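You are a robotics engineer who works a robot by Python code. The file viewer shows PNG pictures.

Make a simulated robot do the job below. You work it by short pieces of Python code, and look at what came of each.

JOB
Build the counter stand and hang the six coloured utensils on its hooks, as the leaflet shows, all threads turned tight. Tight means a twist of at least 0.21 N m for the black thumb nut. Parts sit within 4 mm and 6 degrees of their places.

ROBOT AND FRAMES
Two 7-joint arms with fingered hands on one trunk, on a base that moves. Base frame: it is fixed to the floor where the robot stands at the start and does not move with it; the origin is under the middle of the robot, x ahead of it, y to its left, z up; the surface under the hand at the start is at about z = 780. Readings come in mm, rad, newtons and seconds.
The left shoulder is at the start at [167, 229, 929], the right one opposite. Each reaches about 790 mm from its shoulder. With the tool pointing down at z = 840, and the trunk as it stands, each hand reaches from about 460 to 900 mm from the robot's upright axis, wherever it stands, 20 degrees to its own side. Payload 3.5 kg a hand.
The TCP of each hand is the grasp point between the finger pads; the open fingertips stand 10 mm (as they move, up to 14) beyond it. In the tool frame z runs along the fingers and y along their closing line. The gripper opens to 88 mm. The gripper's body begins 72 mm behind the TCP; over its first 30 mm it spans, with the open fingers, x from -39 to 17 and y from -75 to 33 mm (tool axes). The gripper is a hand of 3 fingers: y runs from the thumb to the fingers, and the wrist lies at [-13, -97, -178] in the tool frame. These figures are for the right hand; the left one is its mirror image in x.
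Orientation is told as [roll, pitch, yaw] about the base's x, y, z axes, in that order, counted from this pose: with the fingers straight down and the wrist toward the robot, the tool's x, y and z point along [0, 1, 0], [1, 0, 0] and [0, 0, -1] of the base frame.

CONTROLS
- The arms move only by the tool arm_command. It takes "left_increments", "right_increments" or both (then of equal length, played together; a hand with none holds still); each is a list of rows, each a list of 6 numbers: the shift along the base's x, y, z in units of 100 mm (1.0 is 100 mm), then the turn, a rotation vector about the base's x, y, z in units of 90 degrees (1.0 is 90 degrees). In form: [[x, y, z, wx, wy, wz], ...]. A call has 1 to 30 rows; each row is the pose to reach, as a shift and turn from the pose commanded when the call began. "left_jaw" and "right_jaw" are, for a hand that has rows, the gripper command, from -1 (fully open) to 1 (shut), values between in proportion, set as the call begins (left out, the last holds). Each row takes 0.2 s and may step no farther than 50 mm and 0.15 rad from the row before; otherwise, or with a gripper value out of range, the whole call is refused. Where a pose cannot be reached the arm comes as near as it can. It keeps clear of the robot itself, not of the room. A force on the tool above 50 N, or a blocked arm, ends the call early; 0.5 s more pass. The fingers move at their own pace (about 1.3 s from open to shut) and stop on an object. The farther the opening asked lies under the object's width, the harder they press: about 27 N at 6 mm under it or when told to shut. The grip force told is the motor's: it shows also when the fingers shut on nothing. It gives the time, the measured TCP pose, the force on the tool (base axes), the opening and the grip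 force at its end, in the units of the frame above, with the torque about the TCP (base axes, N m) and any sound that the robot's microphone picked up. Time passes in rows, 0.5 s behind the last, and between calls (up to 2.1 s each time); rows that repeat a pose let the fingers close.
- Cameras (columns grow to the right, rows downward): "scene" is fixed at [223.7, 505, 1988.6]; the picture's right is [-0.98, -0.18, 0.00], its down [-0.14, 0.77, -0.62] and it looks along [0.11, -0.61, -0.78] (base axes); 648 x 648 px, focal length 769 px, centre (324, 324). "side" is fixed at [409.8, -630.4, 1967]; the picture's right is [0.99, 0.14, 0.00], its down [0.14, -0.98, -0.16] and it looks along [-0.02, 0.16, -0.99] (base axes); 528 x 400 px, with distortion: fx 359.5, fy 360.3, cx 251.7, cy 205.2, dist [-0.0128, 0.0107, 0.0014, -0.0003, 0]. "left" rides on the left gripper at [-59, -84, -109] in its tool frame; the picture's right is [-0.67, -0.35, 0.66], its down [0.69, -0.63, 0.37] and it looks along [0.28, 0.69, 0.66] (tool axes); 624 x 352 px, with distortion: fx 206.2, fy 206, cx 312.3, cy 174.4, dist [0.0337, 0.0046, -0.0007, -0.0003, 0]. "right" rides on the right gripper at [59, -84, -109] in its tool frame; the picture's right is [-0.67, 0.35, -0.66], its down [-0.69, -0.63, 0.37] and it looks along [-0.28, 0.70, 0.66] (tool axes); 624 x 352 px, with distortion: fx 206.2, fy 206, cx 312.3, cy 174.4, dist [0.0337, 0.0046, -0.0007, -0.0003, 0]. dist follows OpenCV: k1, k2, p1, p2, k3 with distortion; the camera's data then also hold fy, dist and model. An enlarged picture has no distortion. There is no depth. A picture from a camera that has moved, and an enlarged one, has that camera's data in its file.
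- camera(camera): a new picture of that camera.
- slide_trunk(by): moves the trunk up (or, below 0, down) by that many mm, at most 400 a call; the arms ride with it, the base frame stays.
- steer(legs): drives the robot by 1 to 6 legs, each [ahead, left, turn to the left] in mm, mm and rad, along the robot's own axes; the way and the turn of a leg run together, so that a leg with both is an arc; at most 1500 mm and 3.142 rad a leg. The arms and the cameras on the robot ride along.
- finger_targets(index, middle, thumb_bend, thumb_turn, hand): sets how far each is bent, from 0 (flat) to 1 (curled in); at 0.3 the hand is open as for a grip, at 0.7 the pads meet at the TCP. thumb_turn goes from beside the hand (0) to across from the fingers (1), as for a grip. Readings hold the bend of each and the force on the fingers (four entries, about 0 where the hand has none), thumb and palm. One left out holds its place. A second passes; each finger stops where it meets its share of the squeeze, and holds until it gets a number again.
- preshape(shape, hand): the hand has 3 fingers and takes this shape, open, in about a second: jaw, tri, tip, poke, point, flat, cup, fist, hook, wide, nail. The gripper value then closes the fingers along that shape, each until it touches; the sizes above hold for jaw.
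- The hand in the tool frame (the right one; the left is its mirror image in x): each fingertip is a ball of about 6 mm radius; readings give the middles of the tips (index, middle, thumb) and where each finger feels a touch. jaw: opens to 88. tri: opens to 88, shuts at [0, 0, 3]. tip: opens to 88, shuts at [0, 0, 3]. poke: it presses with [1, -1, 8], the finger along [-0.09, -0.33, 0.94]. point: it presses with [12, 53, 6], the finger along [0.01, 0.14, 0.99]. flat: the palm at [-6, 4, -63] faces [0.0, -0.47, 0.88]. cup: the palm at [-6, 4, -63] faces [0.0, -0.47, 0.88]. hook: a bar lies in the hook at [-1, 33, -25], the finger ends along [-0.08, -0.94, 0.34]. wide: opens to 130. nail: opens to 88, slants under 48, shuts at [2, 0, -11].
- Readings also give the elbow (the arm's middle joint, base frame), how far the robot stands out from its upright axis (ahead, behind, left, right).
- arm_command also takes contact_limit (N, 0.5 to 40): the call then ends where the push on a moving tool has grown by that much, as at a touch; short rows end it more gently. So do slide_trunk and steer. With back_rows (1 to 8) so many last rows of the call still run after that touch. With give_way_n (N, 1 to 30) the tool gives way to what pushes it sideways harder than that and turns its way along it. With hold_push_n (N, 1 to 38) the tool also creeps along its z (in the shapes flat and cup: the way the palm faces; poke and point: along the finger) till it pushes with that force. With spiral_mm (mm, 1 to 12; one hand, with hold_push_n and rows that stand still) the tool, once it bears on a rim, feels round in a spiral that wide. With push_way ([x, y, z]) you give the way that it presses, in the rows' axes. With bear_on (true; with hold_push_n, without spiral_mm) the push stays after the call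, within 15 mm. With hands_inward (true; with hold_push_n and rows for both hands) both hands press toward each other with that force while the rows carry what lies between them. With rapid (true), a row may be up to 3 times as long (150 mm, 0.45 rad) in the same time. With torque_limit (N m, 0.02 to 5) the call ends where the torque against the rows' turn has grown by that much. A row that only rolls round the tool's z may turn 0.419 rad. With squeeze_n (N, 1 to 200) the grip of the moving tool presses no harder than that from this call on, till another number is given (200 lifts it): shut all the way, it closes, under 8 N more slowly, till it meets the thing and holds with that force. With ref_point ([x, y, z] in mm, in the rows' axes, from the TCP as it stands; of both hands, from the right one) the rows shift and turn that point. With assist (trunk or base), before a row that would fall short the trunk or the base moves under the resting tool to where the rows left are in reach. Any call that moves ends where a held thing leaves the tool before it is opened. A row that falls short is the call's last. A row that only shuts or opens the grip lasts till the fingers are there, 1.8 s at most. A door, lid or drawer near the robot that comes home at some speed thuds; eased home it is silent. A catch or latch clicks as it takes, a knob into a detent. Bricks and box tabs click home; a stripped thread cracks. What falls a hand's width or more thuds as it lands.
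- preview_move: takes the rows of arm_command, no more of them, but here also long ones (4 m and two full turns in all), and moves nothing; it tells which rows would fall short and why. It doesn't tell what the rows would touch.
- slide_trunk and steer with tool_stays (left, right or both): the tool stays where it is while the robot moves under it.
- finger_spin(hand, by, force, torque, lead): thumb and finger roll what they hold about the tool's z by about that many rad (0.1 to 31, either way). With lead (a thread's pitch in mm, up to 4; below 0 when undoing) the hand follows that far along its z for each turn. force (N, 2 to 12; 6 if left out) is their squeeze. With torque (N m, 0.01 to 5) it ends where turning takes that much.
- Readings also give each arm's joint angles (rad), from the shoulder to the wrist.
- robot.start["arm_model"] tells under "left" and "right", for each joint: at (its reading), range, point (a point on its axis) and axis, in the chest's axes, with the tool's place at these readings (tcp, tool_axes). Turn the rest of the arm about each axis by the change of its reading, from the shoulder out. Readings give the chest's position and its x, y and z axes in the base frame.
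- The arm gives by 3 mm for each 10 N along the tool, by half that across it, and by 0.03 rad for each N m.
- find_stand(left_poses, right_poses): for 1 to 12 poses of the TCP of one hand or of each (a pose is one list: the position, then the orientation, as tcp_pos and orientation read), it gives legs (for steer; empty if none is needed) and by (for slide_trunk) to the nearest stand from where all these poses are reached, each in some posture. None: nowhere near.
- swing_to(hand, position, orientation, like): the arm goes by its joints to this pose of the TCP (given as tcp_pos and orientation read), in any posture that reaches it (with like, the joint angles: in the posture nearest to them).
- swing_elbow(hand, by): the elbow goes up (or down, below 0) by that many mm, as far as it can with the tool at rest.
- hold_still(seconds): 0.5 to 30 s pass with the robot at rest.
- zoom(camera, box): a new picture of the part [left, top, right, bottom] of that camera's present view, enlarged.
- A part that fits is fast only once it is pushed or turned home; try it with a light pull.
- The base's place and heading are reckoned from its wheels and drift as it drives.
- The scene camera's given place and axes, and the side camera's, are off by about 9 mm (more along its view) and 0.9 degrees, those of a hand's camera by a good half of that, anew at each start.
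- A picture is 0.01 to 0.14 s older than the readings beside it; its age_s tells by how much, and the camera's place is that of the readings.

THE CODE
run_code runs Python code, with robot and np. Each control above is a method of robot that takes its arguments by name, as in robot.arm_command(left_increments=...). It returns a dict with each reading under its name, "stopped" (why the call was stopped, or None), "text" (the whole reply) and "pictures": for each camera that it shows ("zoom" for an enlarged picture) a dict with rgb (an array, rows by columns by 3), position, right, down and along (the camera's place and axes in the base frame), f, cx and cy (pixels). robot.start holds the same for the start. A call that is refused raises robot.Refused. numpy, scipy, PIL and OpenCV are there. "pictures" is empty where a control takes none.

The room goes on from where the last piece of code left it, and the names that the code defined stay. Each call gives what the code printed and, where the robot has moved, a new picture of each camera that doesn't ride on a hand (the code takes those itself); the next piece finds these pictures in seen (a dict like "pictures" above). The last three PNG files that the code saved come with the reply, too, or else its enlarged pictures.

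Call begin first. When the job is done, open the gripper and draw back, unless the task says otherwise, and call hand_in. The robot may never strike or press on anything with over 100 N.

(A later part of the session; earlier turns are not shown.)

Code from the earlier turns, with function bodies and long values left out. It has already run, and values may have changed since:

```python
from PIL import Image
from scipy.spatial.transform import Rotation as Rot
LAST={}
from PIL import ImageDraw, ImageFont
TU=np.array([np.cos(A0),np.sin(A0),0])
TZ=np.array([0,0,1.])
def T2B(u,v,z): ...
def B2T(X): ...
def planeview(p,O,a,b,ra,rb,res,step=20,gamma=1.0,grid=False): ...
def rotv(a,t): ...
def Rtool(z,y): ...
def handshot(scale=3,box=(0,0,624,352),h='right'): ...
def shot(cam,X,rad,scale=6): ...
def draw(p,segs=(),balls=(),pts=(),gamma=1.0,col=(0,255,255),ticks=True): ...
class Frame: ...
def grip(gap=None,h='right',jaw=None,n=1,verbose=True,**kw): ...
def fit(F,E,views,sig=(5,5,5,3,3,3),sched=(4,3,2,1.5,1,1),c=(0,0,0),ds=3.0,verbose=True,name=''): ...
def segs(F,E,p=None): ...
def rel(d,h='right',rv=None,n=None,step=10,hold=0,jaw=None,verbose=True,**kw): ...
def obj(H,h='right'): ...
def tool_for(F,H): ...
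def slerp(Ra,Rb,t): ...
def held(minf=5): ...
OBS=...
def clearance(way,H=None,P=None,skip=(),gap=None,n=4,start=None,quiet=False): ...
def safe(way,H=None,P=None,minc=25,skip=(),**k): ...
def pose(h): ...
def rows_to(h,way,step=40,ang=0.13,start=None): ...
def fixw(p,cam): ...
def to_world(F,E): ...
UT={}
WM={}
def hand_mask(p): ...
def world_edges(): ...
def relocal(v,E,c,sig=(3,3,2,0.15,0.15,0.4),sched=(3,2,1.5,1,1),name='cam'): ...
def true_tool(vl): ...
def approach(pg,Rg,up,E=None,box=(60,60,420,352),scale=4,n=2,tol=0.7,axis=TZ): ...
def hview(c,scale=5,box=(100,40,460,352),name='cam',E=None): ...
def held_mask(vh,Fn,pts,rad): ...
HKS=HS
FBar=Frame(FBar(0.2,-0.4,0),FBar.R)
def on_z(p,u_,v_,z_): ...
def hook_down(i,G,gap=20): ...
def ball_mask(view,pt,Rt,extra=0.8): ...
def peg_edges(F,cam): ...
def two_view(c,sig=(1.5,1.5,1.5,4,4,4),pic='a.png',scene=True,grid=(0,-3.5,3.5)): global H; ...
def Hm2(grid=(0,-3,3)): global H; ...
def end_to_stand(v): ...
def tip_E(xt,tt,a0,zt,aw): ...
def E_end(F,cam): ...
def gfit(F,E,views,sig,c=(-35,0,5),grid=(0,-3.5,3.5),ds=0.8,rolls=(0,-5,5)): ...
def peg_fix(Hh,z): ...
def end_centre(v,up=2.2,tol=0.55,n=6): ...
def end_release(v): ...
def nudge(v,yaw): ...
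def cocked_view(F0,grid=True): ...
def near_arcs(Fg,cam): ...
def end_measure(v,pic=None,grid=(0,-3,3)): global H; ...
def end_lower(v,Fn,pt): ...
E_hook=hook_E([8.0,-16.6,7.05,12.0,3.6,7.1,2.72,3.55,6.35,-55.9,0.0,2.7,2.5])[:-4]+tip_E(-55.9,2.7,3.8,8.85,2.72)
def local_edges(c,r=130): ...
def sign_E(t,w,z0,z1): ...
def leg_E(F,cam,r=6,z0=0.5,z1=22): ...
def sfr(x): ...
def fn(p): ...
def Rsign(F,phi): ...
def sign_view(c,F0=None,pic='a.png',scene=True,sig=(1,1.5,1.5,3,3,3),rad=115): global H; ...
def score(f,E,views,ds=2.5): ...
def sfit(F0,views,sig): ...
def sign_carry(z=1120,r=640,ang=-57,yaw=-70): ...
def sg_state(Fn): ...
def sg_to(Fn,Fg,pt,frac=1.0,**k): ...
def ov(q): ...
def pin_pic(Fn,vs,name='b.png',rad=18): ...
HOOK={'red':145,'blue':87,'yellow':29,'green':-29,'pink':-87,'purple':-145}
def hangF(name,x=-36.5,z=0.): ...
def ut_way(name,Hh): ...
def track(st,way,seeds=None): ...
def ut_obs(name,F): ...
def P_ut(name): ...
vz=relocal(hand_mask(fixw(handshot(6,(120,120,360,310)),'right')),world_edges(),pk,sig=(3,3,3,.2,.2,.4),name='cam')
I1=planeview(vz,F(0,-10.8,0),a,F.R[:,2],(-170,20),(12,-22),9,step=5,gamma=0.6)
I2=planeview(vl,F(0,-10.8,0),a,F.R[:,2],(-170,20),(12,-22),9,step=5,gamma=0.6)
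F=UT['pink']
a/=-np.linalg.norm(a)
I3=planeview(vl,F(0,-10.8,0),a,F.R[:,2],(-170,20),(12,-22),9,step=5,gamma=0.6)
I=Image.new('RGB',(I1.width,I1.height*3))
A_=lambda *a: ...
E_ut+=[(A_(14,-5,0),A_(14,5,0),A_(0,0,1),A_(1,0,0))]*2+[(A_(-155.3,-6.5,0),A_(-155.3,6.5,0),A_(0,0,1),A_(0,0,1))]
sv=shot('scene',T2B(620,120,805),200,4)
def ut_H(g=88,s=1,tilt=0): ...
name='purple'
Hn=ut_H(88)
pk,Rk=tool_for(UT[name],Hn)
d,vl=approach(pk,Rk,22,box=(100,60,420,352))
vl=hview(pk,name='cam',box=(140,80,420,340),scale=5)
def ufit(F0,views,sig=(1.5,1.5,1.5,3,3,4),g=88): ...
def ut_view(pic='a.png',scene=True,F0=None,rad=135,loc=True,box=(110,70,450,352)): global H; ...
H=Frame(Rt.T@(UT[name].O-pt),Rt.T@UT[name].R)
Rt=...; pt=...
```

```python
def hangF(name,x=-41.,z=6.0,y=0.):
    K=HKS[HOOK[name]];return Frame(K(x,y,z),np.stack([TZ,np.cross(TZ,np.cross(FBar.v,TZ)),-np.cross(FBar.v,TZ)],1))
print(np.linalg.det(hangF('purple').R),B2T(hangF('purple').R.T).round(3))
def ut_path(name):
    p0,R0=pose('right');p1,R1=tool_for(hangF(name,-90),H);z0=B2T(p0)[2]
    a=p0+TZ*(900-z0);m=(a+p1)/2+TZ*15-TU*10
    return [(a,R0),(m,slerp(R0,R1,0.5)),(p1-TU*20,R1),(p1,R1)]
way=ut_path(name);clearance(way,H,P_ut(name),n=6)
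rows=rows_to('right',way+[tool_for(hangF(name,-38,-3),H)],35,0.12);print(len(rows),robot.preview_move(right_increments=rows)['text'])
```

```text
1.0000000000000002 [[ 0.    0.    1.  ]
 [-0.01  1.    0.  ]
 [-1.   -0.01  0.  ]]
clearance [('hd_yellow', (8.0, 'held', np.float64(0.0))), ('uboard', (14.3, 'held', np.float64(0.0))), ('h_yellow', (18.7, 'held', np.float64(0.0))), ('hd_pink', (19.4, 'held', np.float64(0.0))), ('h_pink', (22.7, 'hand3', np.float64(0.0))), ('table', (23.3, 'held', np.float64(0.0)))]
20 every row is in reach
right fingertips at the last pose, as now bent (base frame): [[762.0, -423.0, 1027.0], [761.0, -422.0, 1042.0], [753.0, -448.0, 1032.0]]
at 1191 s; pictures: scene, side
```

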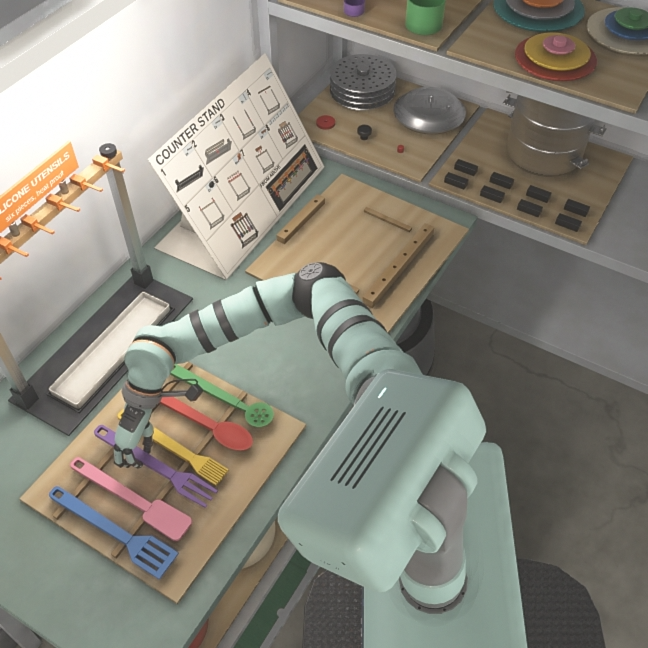

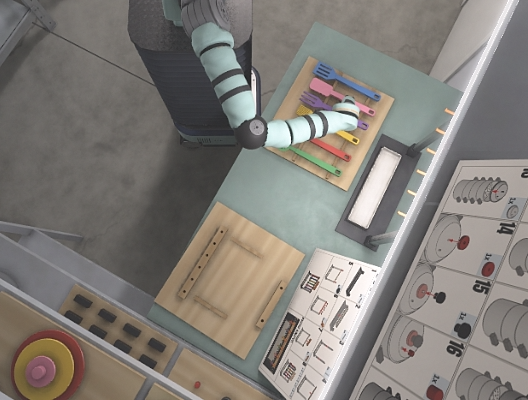

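```python
clearance(way[1:]+[tool_for(hangF(name,-41,-2),H)],H,P_ut(name),n=7,start=way[0],skip=('arm%d'%HOOK[name],))
r=safe(way[:1],H,P_ut(name),minc=5,step=20,verbose=False)
r=safe(way[1:],H,P_ut(name),minc=20,step=22,ang=0.085,hold=1);held()
f,pt,Rt,vs=ut_view('a.png')
def ut_state(f):
    K=HKS[HOOK[name]];c=K.inv(f(0,0,-4.45)[None])[0];rv=Rot.from_matrix(f.R@hangF(name).R.T).as_rotvec(degrees=True)
    print('   hole middle in hook frame',c.round(1),'rot about u,v,z',B2T(rv).round(1));return c,B2T(rv)
ut_state(f)
```

```text
clearance [('postR', (12.0, 'held', np.float64(4.0))), ('hk-145', (14.1, 'held', np.float64(4.0))), ('top', (19.0, 'held', np.float64(4.0))), ('arm-87', (44.5, 'held', np.float64(1.71))), ('hk-87', (44.8, 'held', np.float64(4.0))), ('sign', (47.4, 'held', np.float64(4.0))), ('arm-29', (56.8, 'held', np.float64(1.45)))]
stop:  T [ 818.9 -166.9 1042.8] F(T) [-0.6  0.3 -0.4] M [-0.    0.03  0.01] gap 12.1 q [ 0.61  1.77 -1.23  1.04  0.71  1.13 -0.91] elbT [ 396. -196. 1185.]
   ff [8.4, 2.2, 0.1, 0.0, 10.8, 0.0] [[4.2, 10.6, 4.3], [-8.8, 10.8, 2.4], [0.2, -15.3, 3.1]] 12.1 OK
   t 1197.5 loc (467, 484, array([0.47, 0.13, 0.45])) | fit 275 293 340 sd [0.29 0.1  0.12 0.69 0.11 0.09] | in hand [ 0.3 -2.3  0.6] grip at [-86.7   3.5  -5.8]
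   hole middle in hook frame [-85.7   0.3   7.6] rot about u,v,z [-0.7 -0.6  1.6]
at 1197 s; pictures: scene, side, a.png
```

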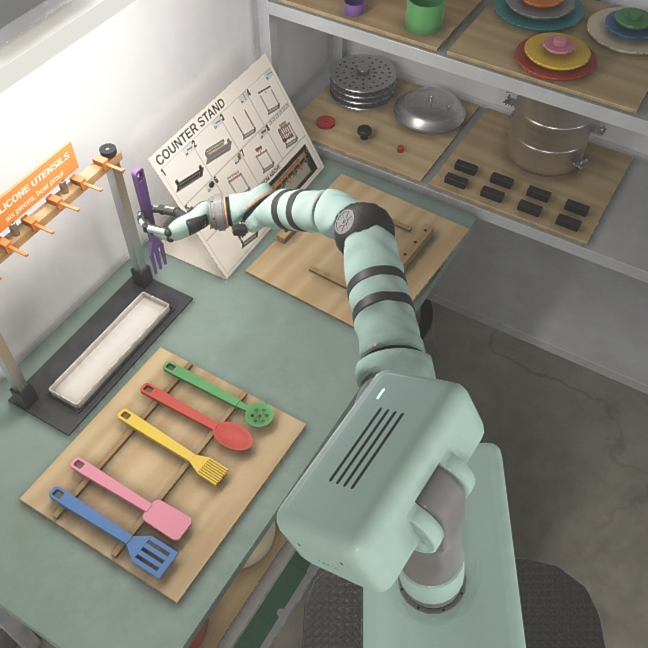

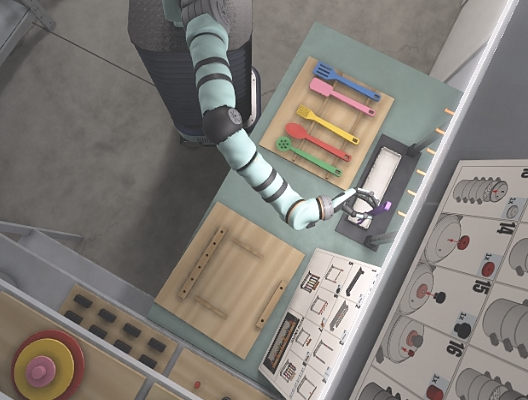

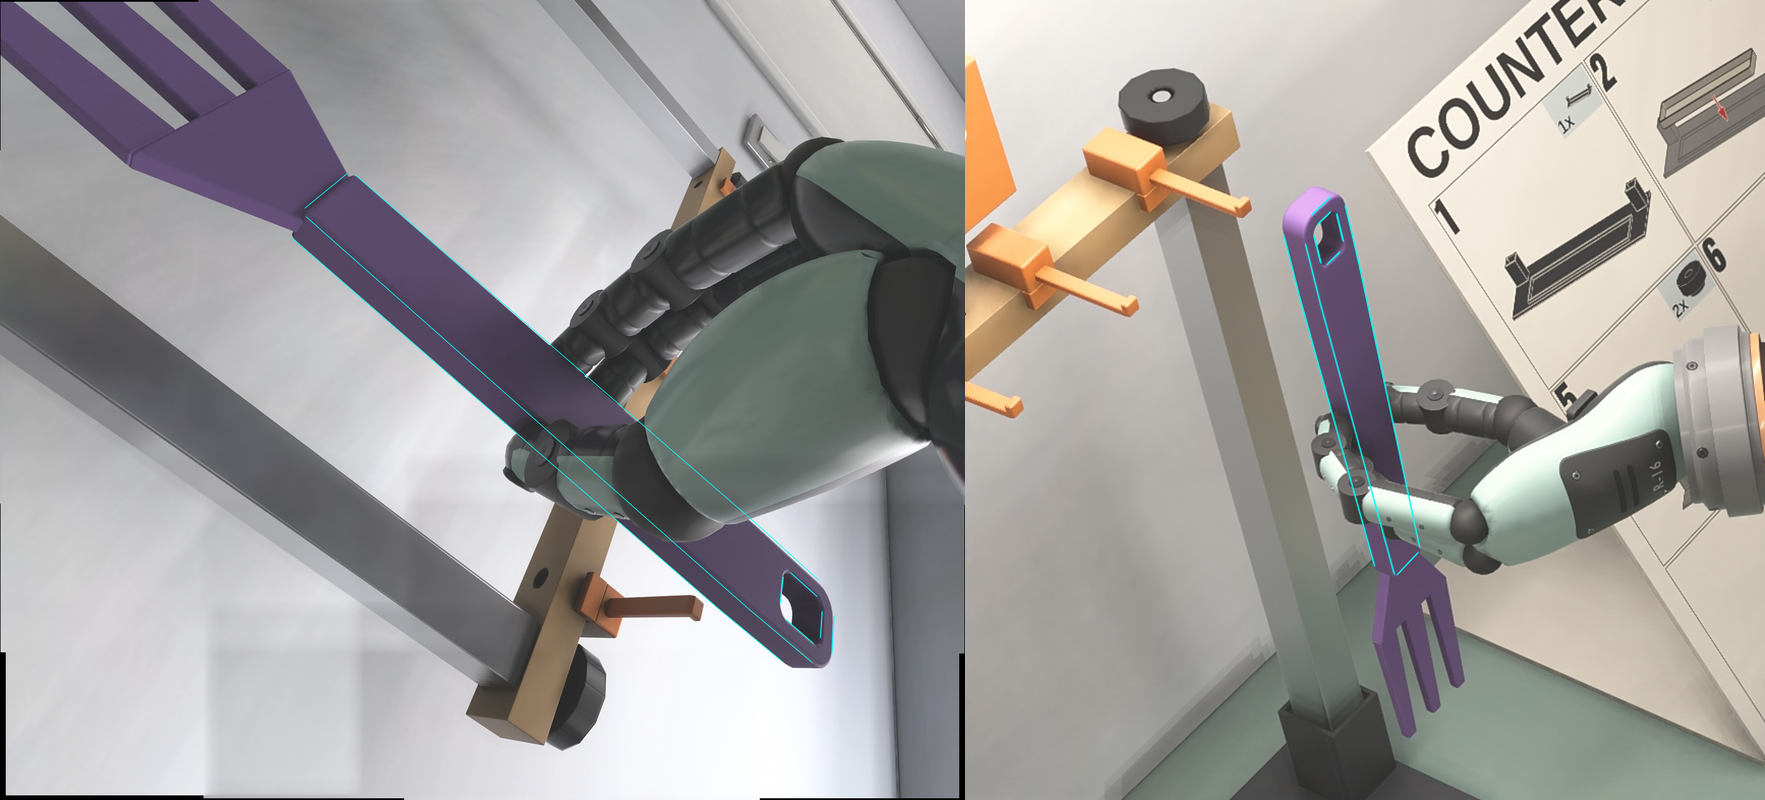

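```python
def ut_to(f,Fg,pt,**k):
    rv=Rot.from_matrix(Fg.R@f.R.T).as_rotvec(degrees=True)
    return rel(Fg.O-f.O,rv=rv,ref_point=f.O-pt,**k)
def hole_pic(f,vs,pic='b.png',rad=34,side=True):
    K=HKS[HOOK[name]];c=K(-45,0,4);ims=[]
    views=list(vs)+([shot('side',c,45,6)] if side else [])
    for v in views:
        ray=c-v['position'];ray/=np.linalg.norm(ray);upv=TZ if abs(ray[2])<0.9 or ray[2]>0 else TU;e1=np.cross(ray,upv);e1/=np.linalg.norm(e1);e2=np.cross(e1,ray);res=600/(2*rad)
        I=planeview(v,c,e1,e2,(-rad,rad),(rad,-rad),res,step=0,gamma=0.75);d=ImageDraw.Draw(I)
        def pr(X):
            X=np.atleast_2d(X);D=X-v['position'];Y=v['position']+D*(((c-v['position'])@ray)/(D@ray))[:,None]-c;return [((y@e1+rad)*res,(rad-y@e2)*res) for y in Y]
        for s_ in segs(K,E_hook,v): d.line(pr(np.array(s_)),fill='lime')
        for s_ in segs(f,E_ut,v): d.line(pr(np.array(s_)),fill='cyan')
        ims.append(I)
    I=Image.new('RGB',(sum(i.width for i in ims),ims[0].height))
    for k,i in enumerate(ims): I.paste(i,(k*i.width,0))
    I.save(pic)
ut_to(f,hangF(name,-70,6.0),pt,step=7,hold=1,contact_limit=2);held()
f,pt,Rt,vs=ut_view(None);ut_state(f);hole_pic(f,vs,'a.png')
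```

```text
stop:  T [ 839.4 -164.4 1042.7] F(T) [ 0.2 -0.3 -0.9] M [ 0.01 -0.02  0.01] gap 12.1 q [ 0.66  1.71 -1.22  0.95  0.67  1.08 -0.84] elbT [ 403. -188. 1170.]
   ff [8.4, 2.2, 0.0, 0.0, 10.7, 0.0] [[4.2, 10.6, 4.3], [-8.8, 10.8, 2.4], [0.2, -15.3, 3.1]] 12.1 OK
   t 1198.6 loc (419, 430, array([0.43, 0.11, 0.47])) | fit 267 305 341 sd [0.27 0.11 0.14 0.7  0.11 0.1 ] | in hand [-0.9 -2.3  0.6] grip at [-86.6   3.6  -5.7]
   hole middle in hook frame [-66.1  -0.2   6.3] rot about u,v,z [ 0.  -0.5 -1.3]
at 1199 s; pictures: scene, side, a.png
```

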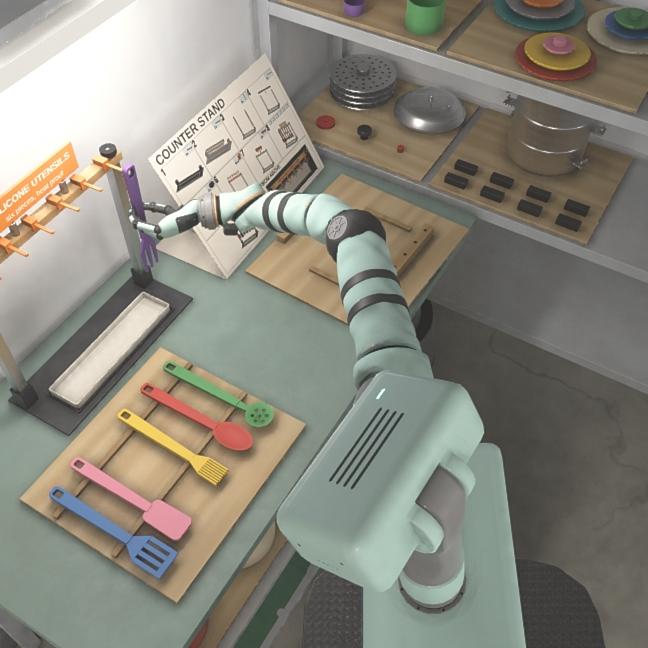

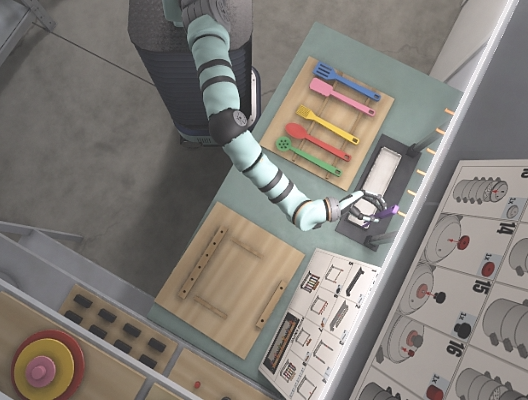

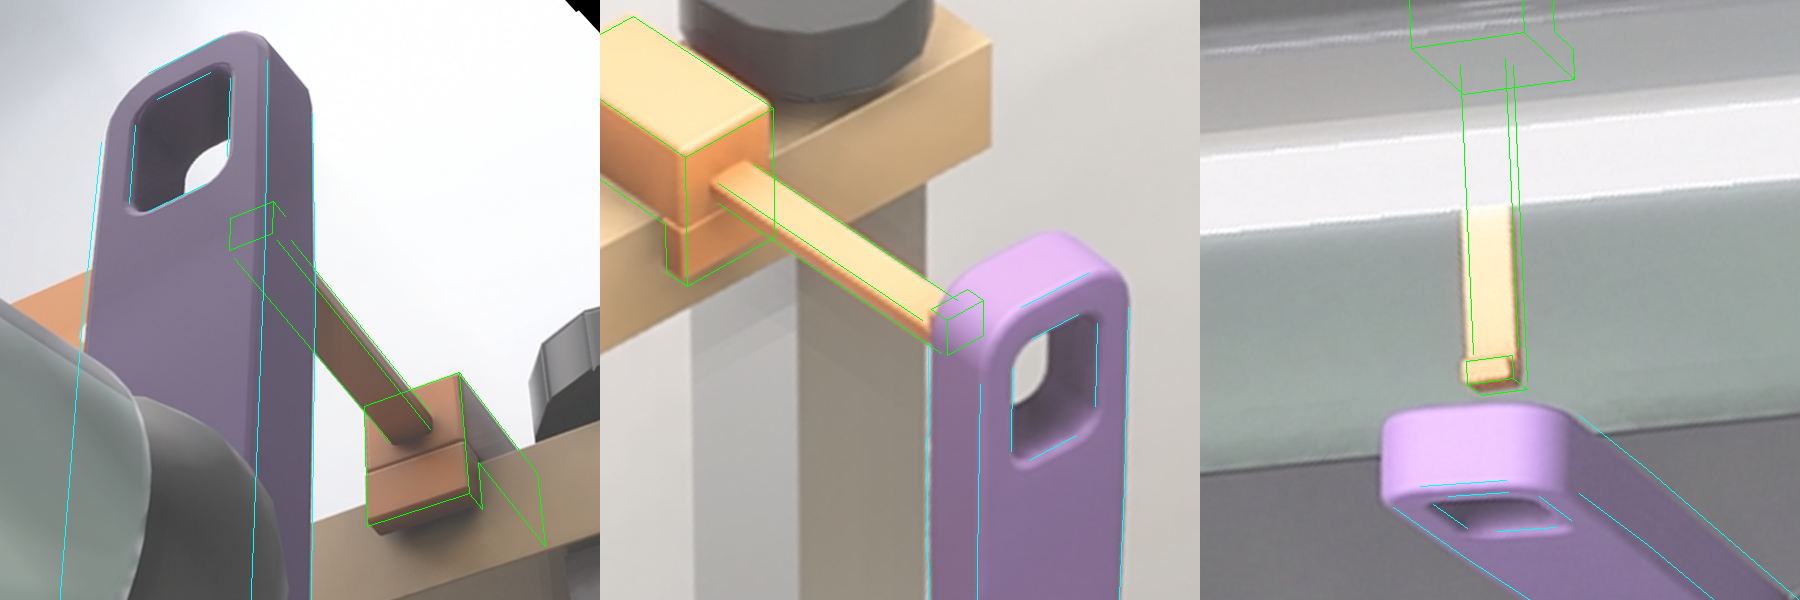

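```python
K=HKS[HOOK[name]];c,_=ut_state(f)
r=rel(K.R@(np.array([-36.5,0,5.5])-c),step=5,hold=1,contact_limit=1.5);held()
f,pt,Rt,vs=ut_view(None);ut_state(f);hole_pic(f,vs,'a.png')
```

```text
hole middle in hook frame [-66.1  -0.2   6.3] rot about u,v,z [ 0.  -0.5 -1.3]
stop:  T [ 868.6 -163.7 1040.4] F(T) [ 0.3 -0.4  0. ] M [0.01 0.03 0.01] gap 11.4 q [ 0.78  1.56 -1.24  0.69  0.49  1.11 -0.7 ] elbT [ 432. -166. 1144.]
   ff [8.5, 2.0, 0.0, 0.1, 10.5, 0.0] [[4.2, 10.6, 4.3], [-9.2, 12.4, 4.0], [-0.4, -15.6, 2.7]] 11.4 OK
   t 1200.4 loc (358, 383, array([0.36, 0.08, 0.38])) | fit 273 297 335 sd [0.23 0.11 0.13 0.73 0.11 0.09] | in hand [-2.8 -0.3  2.1] grip at [-87.7   3.1  -5. ]
   hole middle in hook frame [-33.4   3.    5.4] rot about u,v,z [-1.5  1.3 -3.3]
at 1200 s; pictures: scene, side, a.png
```

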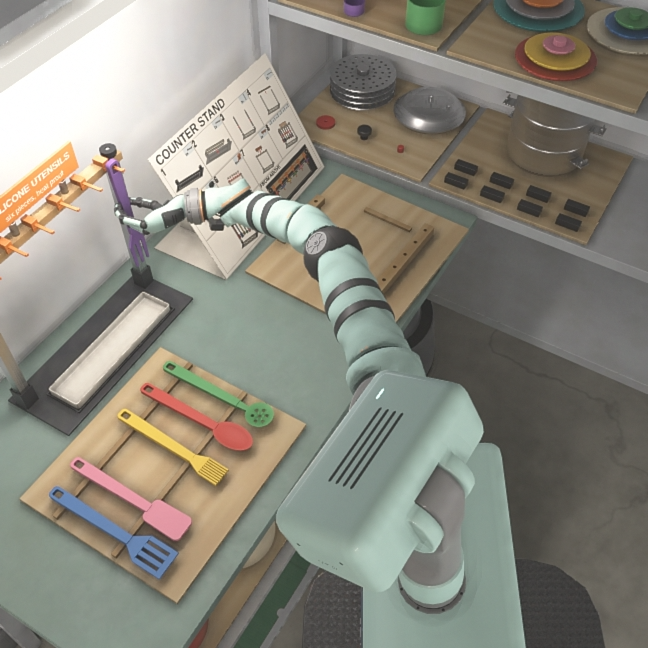

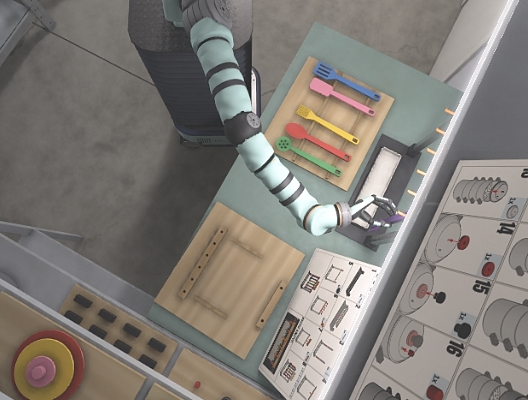

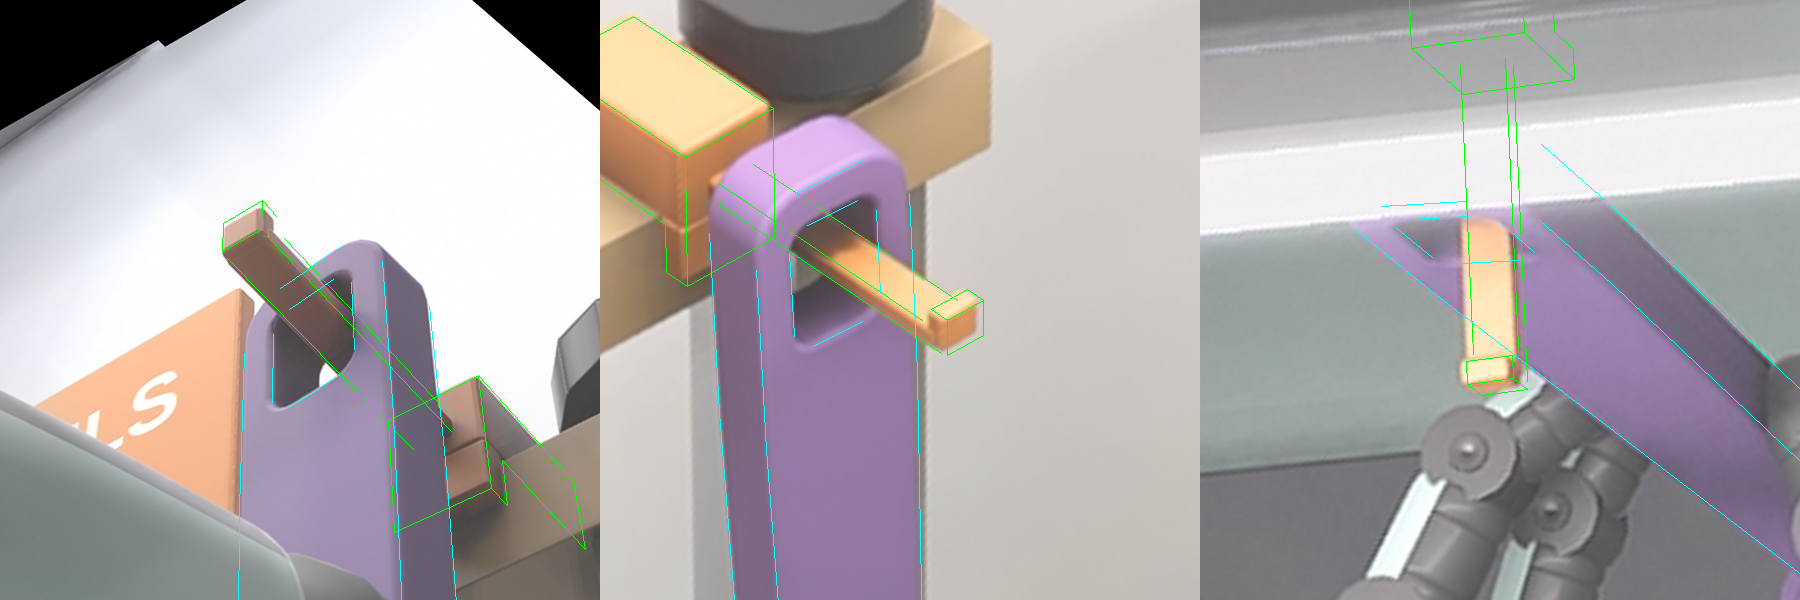

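```python
ut_to(f,hangF(name,-41,0.5),pt,n=3,hold=1,contact_limit=1.5);held()
f,pt,Rt,vs=ut_view(None);c,rv=ut_state(f)
if abs(c[0]+36.5)>0.9 or abs(c[1])>0.9 or np.abs(rv).max()>1.3:
    ut_to(f,hangF(name,-41,-0.5),pt,n=2,hold=1,contact_limit=1.5);held()
    f,pt,Rt,vs=ut_view(None);c,rv=ut_state(f)
r=rel(-TZ*(c[2]+3.2),n=3,hold=2,contact_limit=1.2);held();print(r['right_mean force'])
f,pt,Rt,vs=ut_view(None);ut_state(f);hole_pic(f,vs,'a.png')
```

```text
stop:  T [ 867.4 -165.4 1036.8] F(T) [-0.8 -0.8  0.3] M [-0.    0.01  0.06] gap 12.3 q [ 0.81  1.47 -1.27  0.5   0.39  1.29 -0.68] elbT [ 441. -152. 1124.]
   ff [8.5, 2.1, 0.0, 0.0, 10.5, 0.0] [[4.2, 10.6, 4.3], [-9.2, 12.1, 2.9], [-0.4, -15.6, 2.7]] 12.3 OK
   t 1201.6 loc (364, 394, array([0.38, 0.08, 0.49])) | fit 277 296 334 sd [0.25 0.11 0.13 0.66 0.11 0.1 ] | in hand [-2.2 -2.4  2.2] grip at [-87.8   3.1  -5.1]
   hole middle in hook frame [-40.1  -0.9   2.2] rot about u,v,z [-0.1 -1.6  0.5]
stop:  T [ 868.4 -163.9 1032.9] F(T) [0.2 0.6 0. ] M [0.   0.   0.01] gap 12.3 q [ 0.82  1.47 -1.27  0.51  0.38  1.27 -0.66] elbT [ 444. -152. 1126.]
   ff [8.4, 2.2, 0.1, 0.0, 10.6, 0.0] [[4.2, 10.6, 4.3], [-9.2, 12.1, 2.9], [-0.4, -15.6, 2.7]] 12.3 OK
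   t 1202.5 loc (363, 392, array([0.37, 0.08, 0.48])) | fit 274 302 336 sd [0.24 0.1  0.13 0.64 0.11 0.1 ] | in hand [-2.  -2.4  2.3] grip at [-87.8   3.3  -5.4]
   hole middle in hook frame [-36.4   0.4  -1.6] rot about u,v,z [ 0.1 -0.3  0.4]
stop: stopped in row 5 (right hand): the force on the tool changed by as muc T [ 868.3 -163.8 1032.7] F(T) [ 0.3 -0.4  1.1] M [0.04 0.04 0.  ] gap 12.3 q [ 0.81  1.47 -1.27  0.51  0.38  1.27 -0.66] elbT [ 444. -152. 1126.]
   ff [8.3, 2.2, 0.0, 0.0, 10.4, 0.0] [[4.2, 10.6, 4.3], [-9.2, 12.1, 2.9], [-0.4, -15.6, 2.7]] 12.3 CHECK
[-0.03, -0.51, 2.3]
   t 1204.0 loc (371, 396, array([0.36, 0.08, 0.46])) | fit 284 306 335 sd [0.24 0.1  0.12 0.65 0.11 0.09] | in hand [-2.  -2.6  2.5] grip at [-87.9   3.3  -5.3]
   hole middle in hook frame [-36.7   0.7  -1.8] rot about u,v,z [-0.1 -0.5  0.4]
at 1204 s; pictures: scene, side, a.png
```

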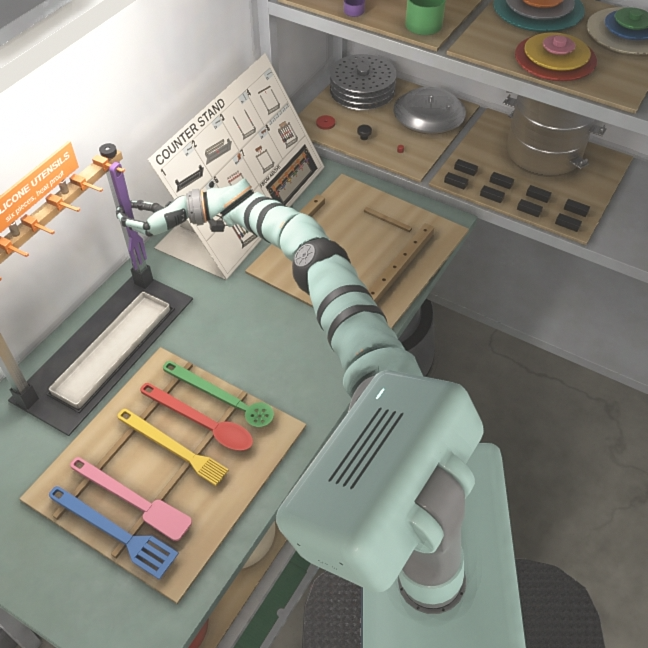

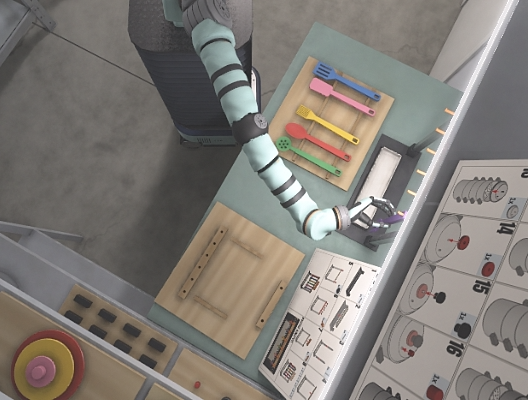

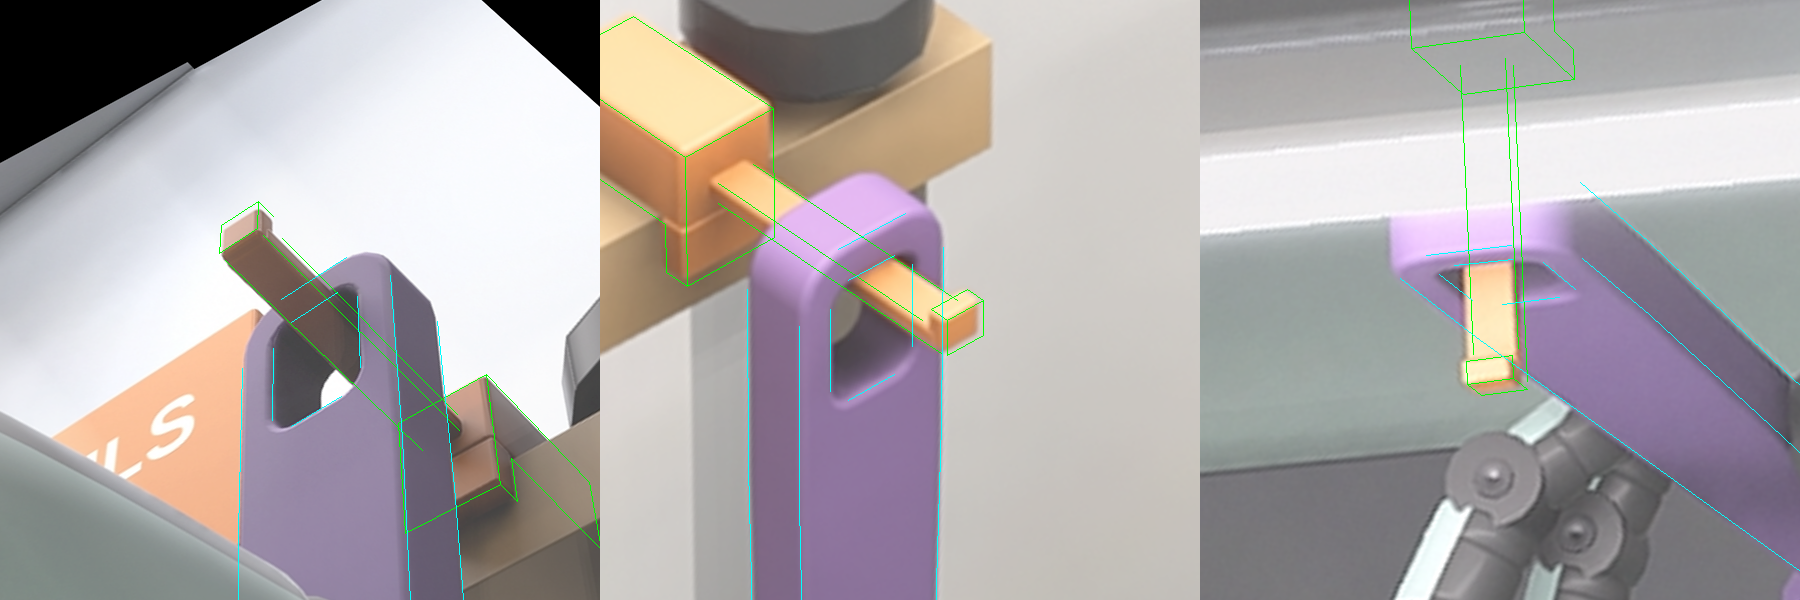

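```python
r=rel(TZ*0.6,n=1,hold=2,verbose=False);print(r['right_mean force'])
grip(jaw=1,n=2,squeeze_n=4,verbose=False)
grip(22,n=3);grip(34,n=3)
r=rel(-FBar.u*55,step=10,hold=1,contact_limit=2)
Hkeep=H
f,pt,Rt,vs=ut_view('a.png',F0=hangF(name,-41,-2));ut_state(f);hole_pic(f,vs,'b.png')
```

```text
[-0.04, 0.2, 0.92]
gap 19.7 grip 0.0 tips [[5.3, 16.7, 3.1], [-9.9, 16.8, 4.6], [-0.2, -18.0, 2.8]] ff [0.0, 0.0, 0.0, 0.0, 0.0, 0.1] F [-0.7, 0.2, 0.5] None
gap 28.9 grip 0.0 tips [[4.9, 22.7, 4.5], [-9.1, 22.8, 4.0], [0.1, -22.6, 2.9]] ff [0.0, 0.0, 0.0, 0.0, 0.0, 0.0] F [0.7, 0.1, 0.5] None
stop:  T [ 813.4 -162.8 1034.2] F(T) [ 0.3  0.3 -1.1] M [ 0.02 -0.    0.02] gap 29.1 q [ 0.55  1.75 -1.19  1.03  0.7   1.18 -0.91] elbT [ 398. -198. 1181.]
   t 1215.9 loc (421, 469, array([0.44, 0.15, 0.47])) | fit 358 402 429 sd [0.28 0.08 0.1  0.6  0.1  0.08] | in hand [-1.6 -2.3  2.5] grip at [-87.1   4.3  48.4]
   hole middle in hook frame [-36.7   0.8  -1.9] rot about u,v,z [-0.1 -0.1  0.9]
at 1216 s; pictures: scene, side, a.png, b.png
```

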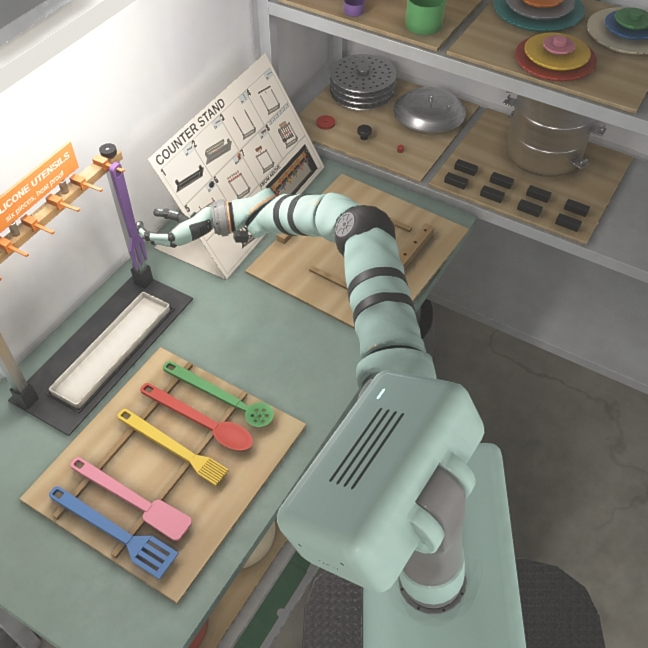

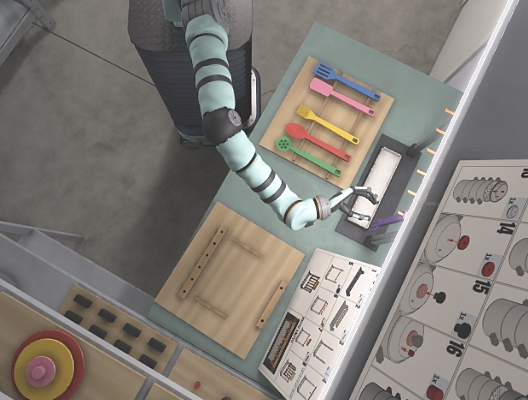

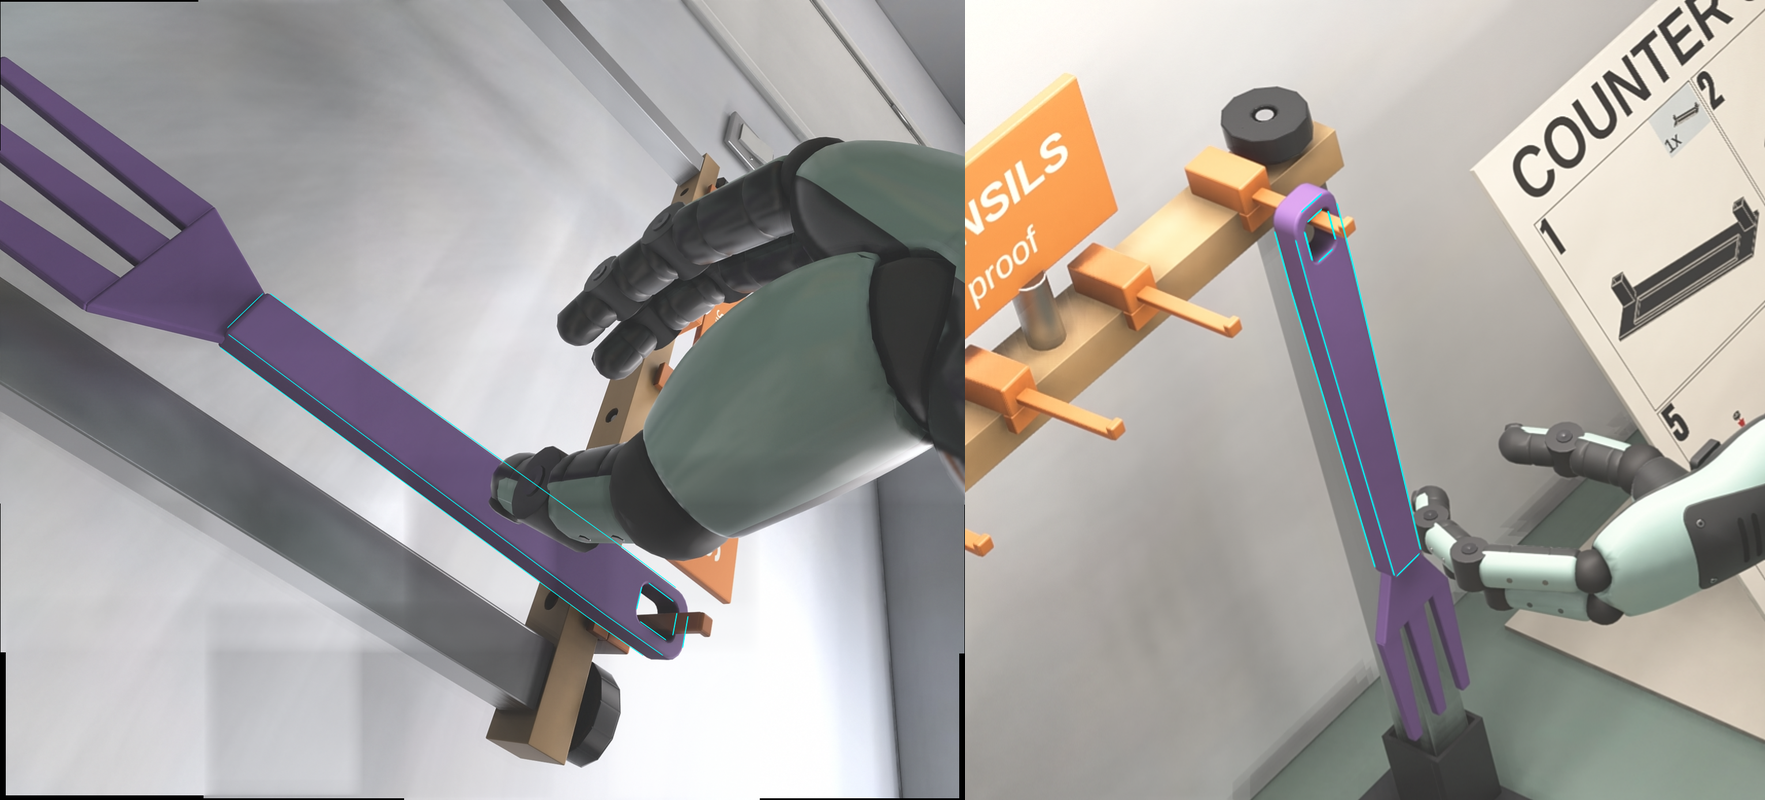

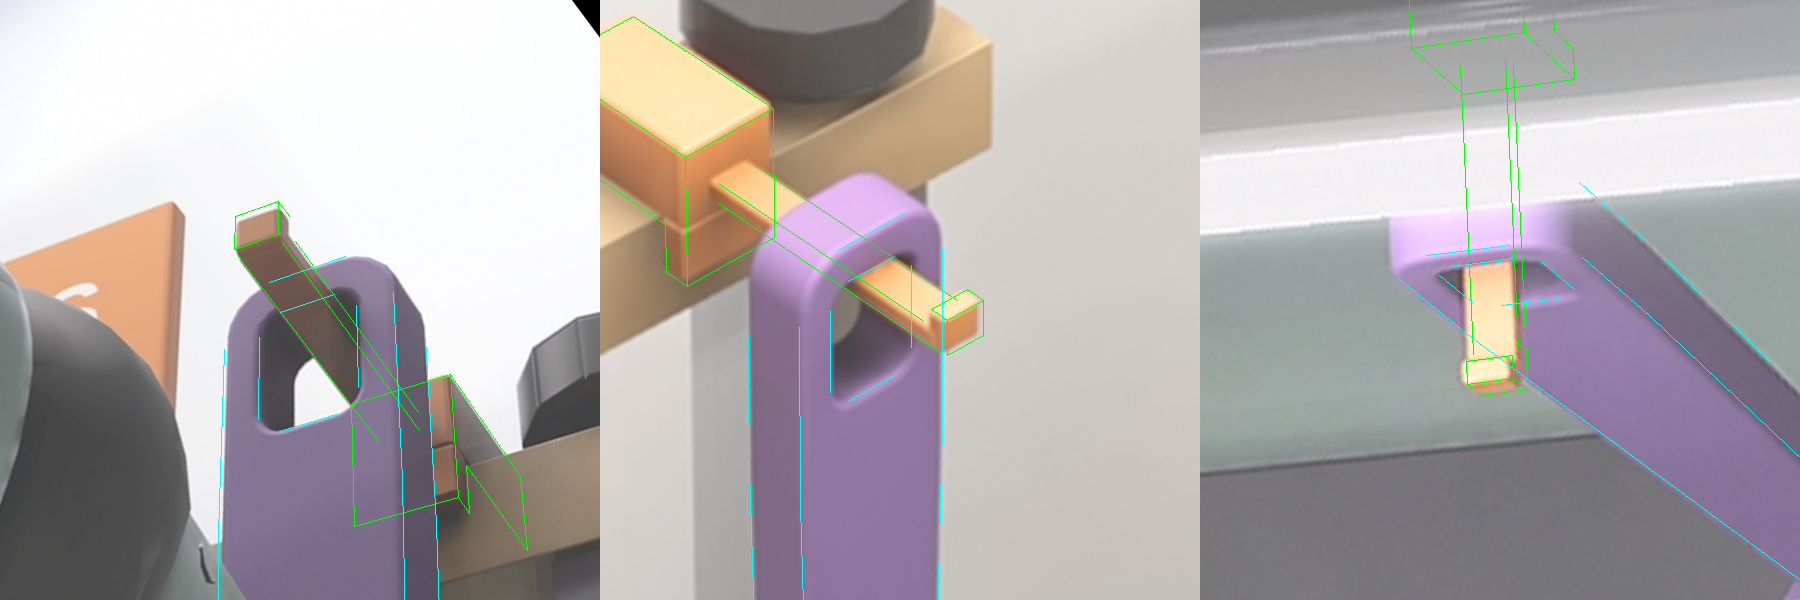

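```python
HUNG={}
def ut_done(f):
    HUNG[name]=f;ut_obs(name,f);WM[name]=to_world(f,E_ut)
ut_done(f)
def ut_approach(nm,g=88):
    global name,Hn,H,pk,Rk
    name=nm;Hn=ut_H(g);pk,Rk=tool_for(UT[name],Hn);p,R=pose('right');a=pk+TZ*70
    way=[(p-TU*35,R),((p+a)/2+TZ*20-TU*25,slerp(R,Rk,0.5)),(a,Rk)]
    grip(33,n=1,verbose=False)
    safe(way,minc=20,step=35,ang=0.12,verbose=False)
    print('grip clearance',clearance([(pk,Rk)],n=4))
    d,vl=approach(pk,Rk,22,box=(100,60,420,352))
    r=rel(d-TZ*21.6,n=4,hold=1,contact_limit=3)
    vl=hview(pk,name='cam',box=(140,80,420,340),scale=4);pt,Rt=true_tool(vl)
    c=UT[name].inv((pt+Rt[:,2]*3)[None])[0];print('grip point',c.round(1))
    if abs(c[2]+4.9)>1.3 or abs(c[1])>2:
        rel(UT[name].R@np.array([0,-c[1],-4.8-c[2]]),n=1,hold=2,contact_limit=3)
        vl=hview(pk,name='cam',box=(140,80,420,340),scale=4);pt,Rt=true_tool(vl);c=UT[name].inv((pt+Rt[:,2]*3)[None])[0];print('grip point',c.round(1))
    H=Frame(Rt.T@(UT[name].O-pt),Rt.T@UT[name].R);draw(vl,segs=segs(UT[name],E_ut,vl)).save('a.png')
    return abs(c[2]+4.9)<1.6 and abs(c[1])<2.5 and not LAST['stopped']
def ut_grip():
    WM.pop(name,None);OBS.pop('h_'+name,None);OBS.pop('hd_'+name,None)
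    grip(jaw=1,n=8,squeeze_n=10)
    if held():
        r=rel(TZ*15,n=5,hold=2,contact_limit=4);held()
    return ut_view('b.png')
if ut_approach('pink'): f,pt,Rt,vs=ut_grip()
```

```text
clearance [('h_pink', (3.6, 'hand2', np.float64(1.0))), ('uboard', (7.8, 'hand0', np.float64(1.0))), ('h_blue', (7.9, 'hand3', np.float64(1.0))), ('table', (16.8, 'hand0', np.float64(1.0)))]
grip clearance 3.6
goto err T [-0.2  0.9  0.8] rot [-0.06 -0.25 -0.32] F [1.0, -0.2, 1.0] q [ 0.8   1.22 -0.85  1.58 -1.63  0.99  2.11] None
  approach err T [-0.35 -0.13  0.56] rot [ 0.14 -0.21 -0.27] 385 427 [0.11 0.17 0.2 ]
stop:  T [629.7 210.9 808.3] F(T) [ 0.4  1.1 -0.7] M [-0.    0.01  0.  ] gap 30.2 q [ 0.78  1.18 -0.86  1.54 -1.63  0.96  2.08] elbT [ 464. -105. 1060.]
cam fit x [ 1.3   0.76 -0.34 -0.07 -0.01  0.01] sd [0.12 0.19 0.2  0.11 0.1  0.09] inliers 352 / 398 [398]
grip point [-88.4   0.6  -4.7]
gap 12.6 grip 9.8 tips [[5.3, 11.9, 3.8], [-9.2, 13.0, 3.9], [0.1, -14.5, 2.0]] ff [6.8, 3.4, 0.0, 0.0, 10.3, 0.0] F [-0.3, 0.3, 0.5] None
   ff [6.8, 3.4, 0.0, 0.0, 10.3, 0.0] [[5.3, 11.9, 3.8], [-9.2, 13.0, 3.9], [0.1, -14.5, 2.0]] 12.6 OK
stop:  T [631.7 210.6 821.9] F(T) [ 0.5  0.6 -0.7] M [ 0.   -0.03  0.02] gap 12.6 q [ 0.79  1.21 -0.85  1.57 -1.63  0.98  2.1 ] elbT [ 466. -107. 1067.]
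   ff [6.6, 3.8, 0.0, 0.0, 10.2, 0.0] [[5.3, 11.9, 3.8], [-8.7, 12.8, 3.4], [0.1, -14.5, 2.0]] 12.6 OK
   t 1227.7 loc (207, 237, array([0.19, 0.51, 0.26])) | fit 272 318 340 sd [0.21 0.08 0.13 0.81 0.12 0.08] | in hand [-1.4 -5.1  0.2] grip at [-88.4   1.5  -5.2]
at 1228 s; pictures: scene, side, a.png, b.png
```

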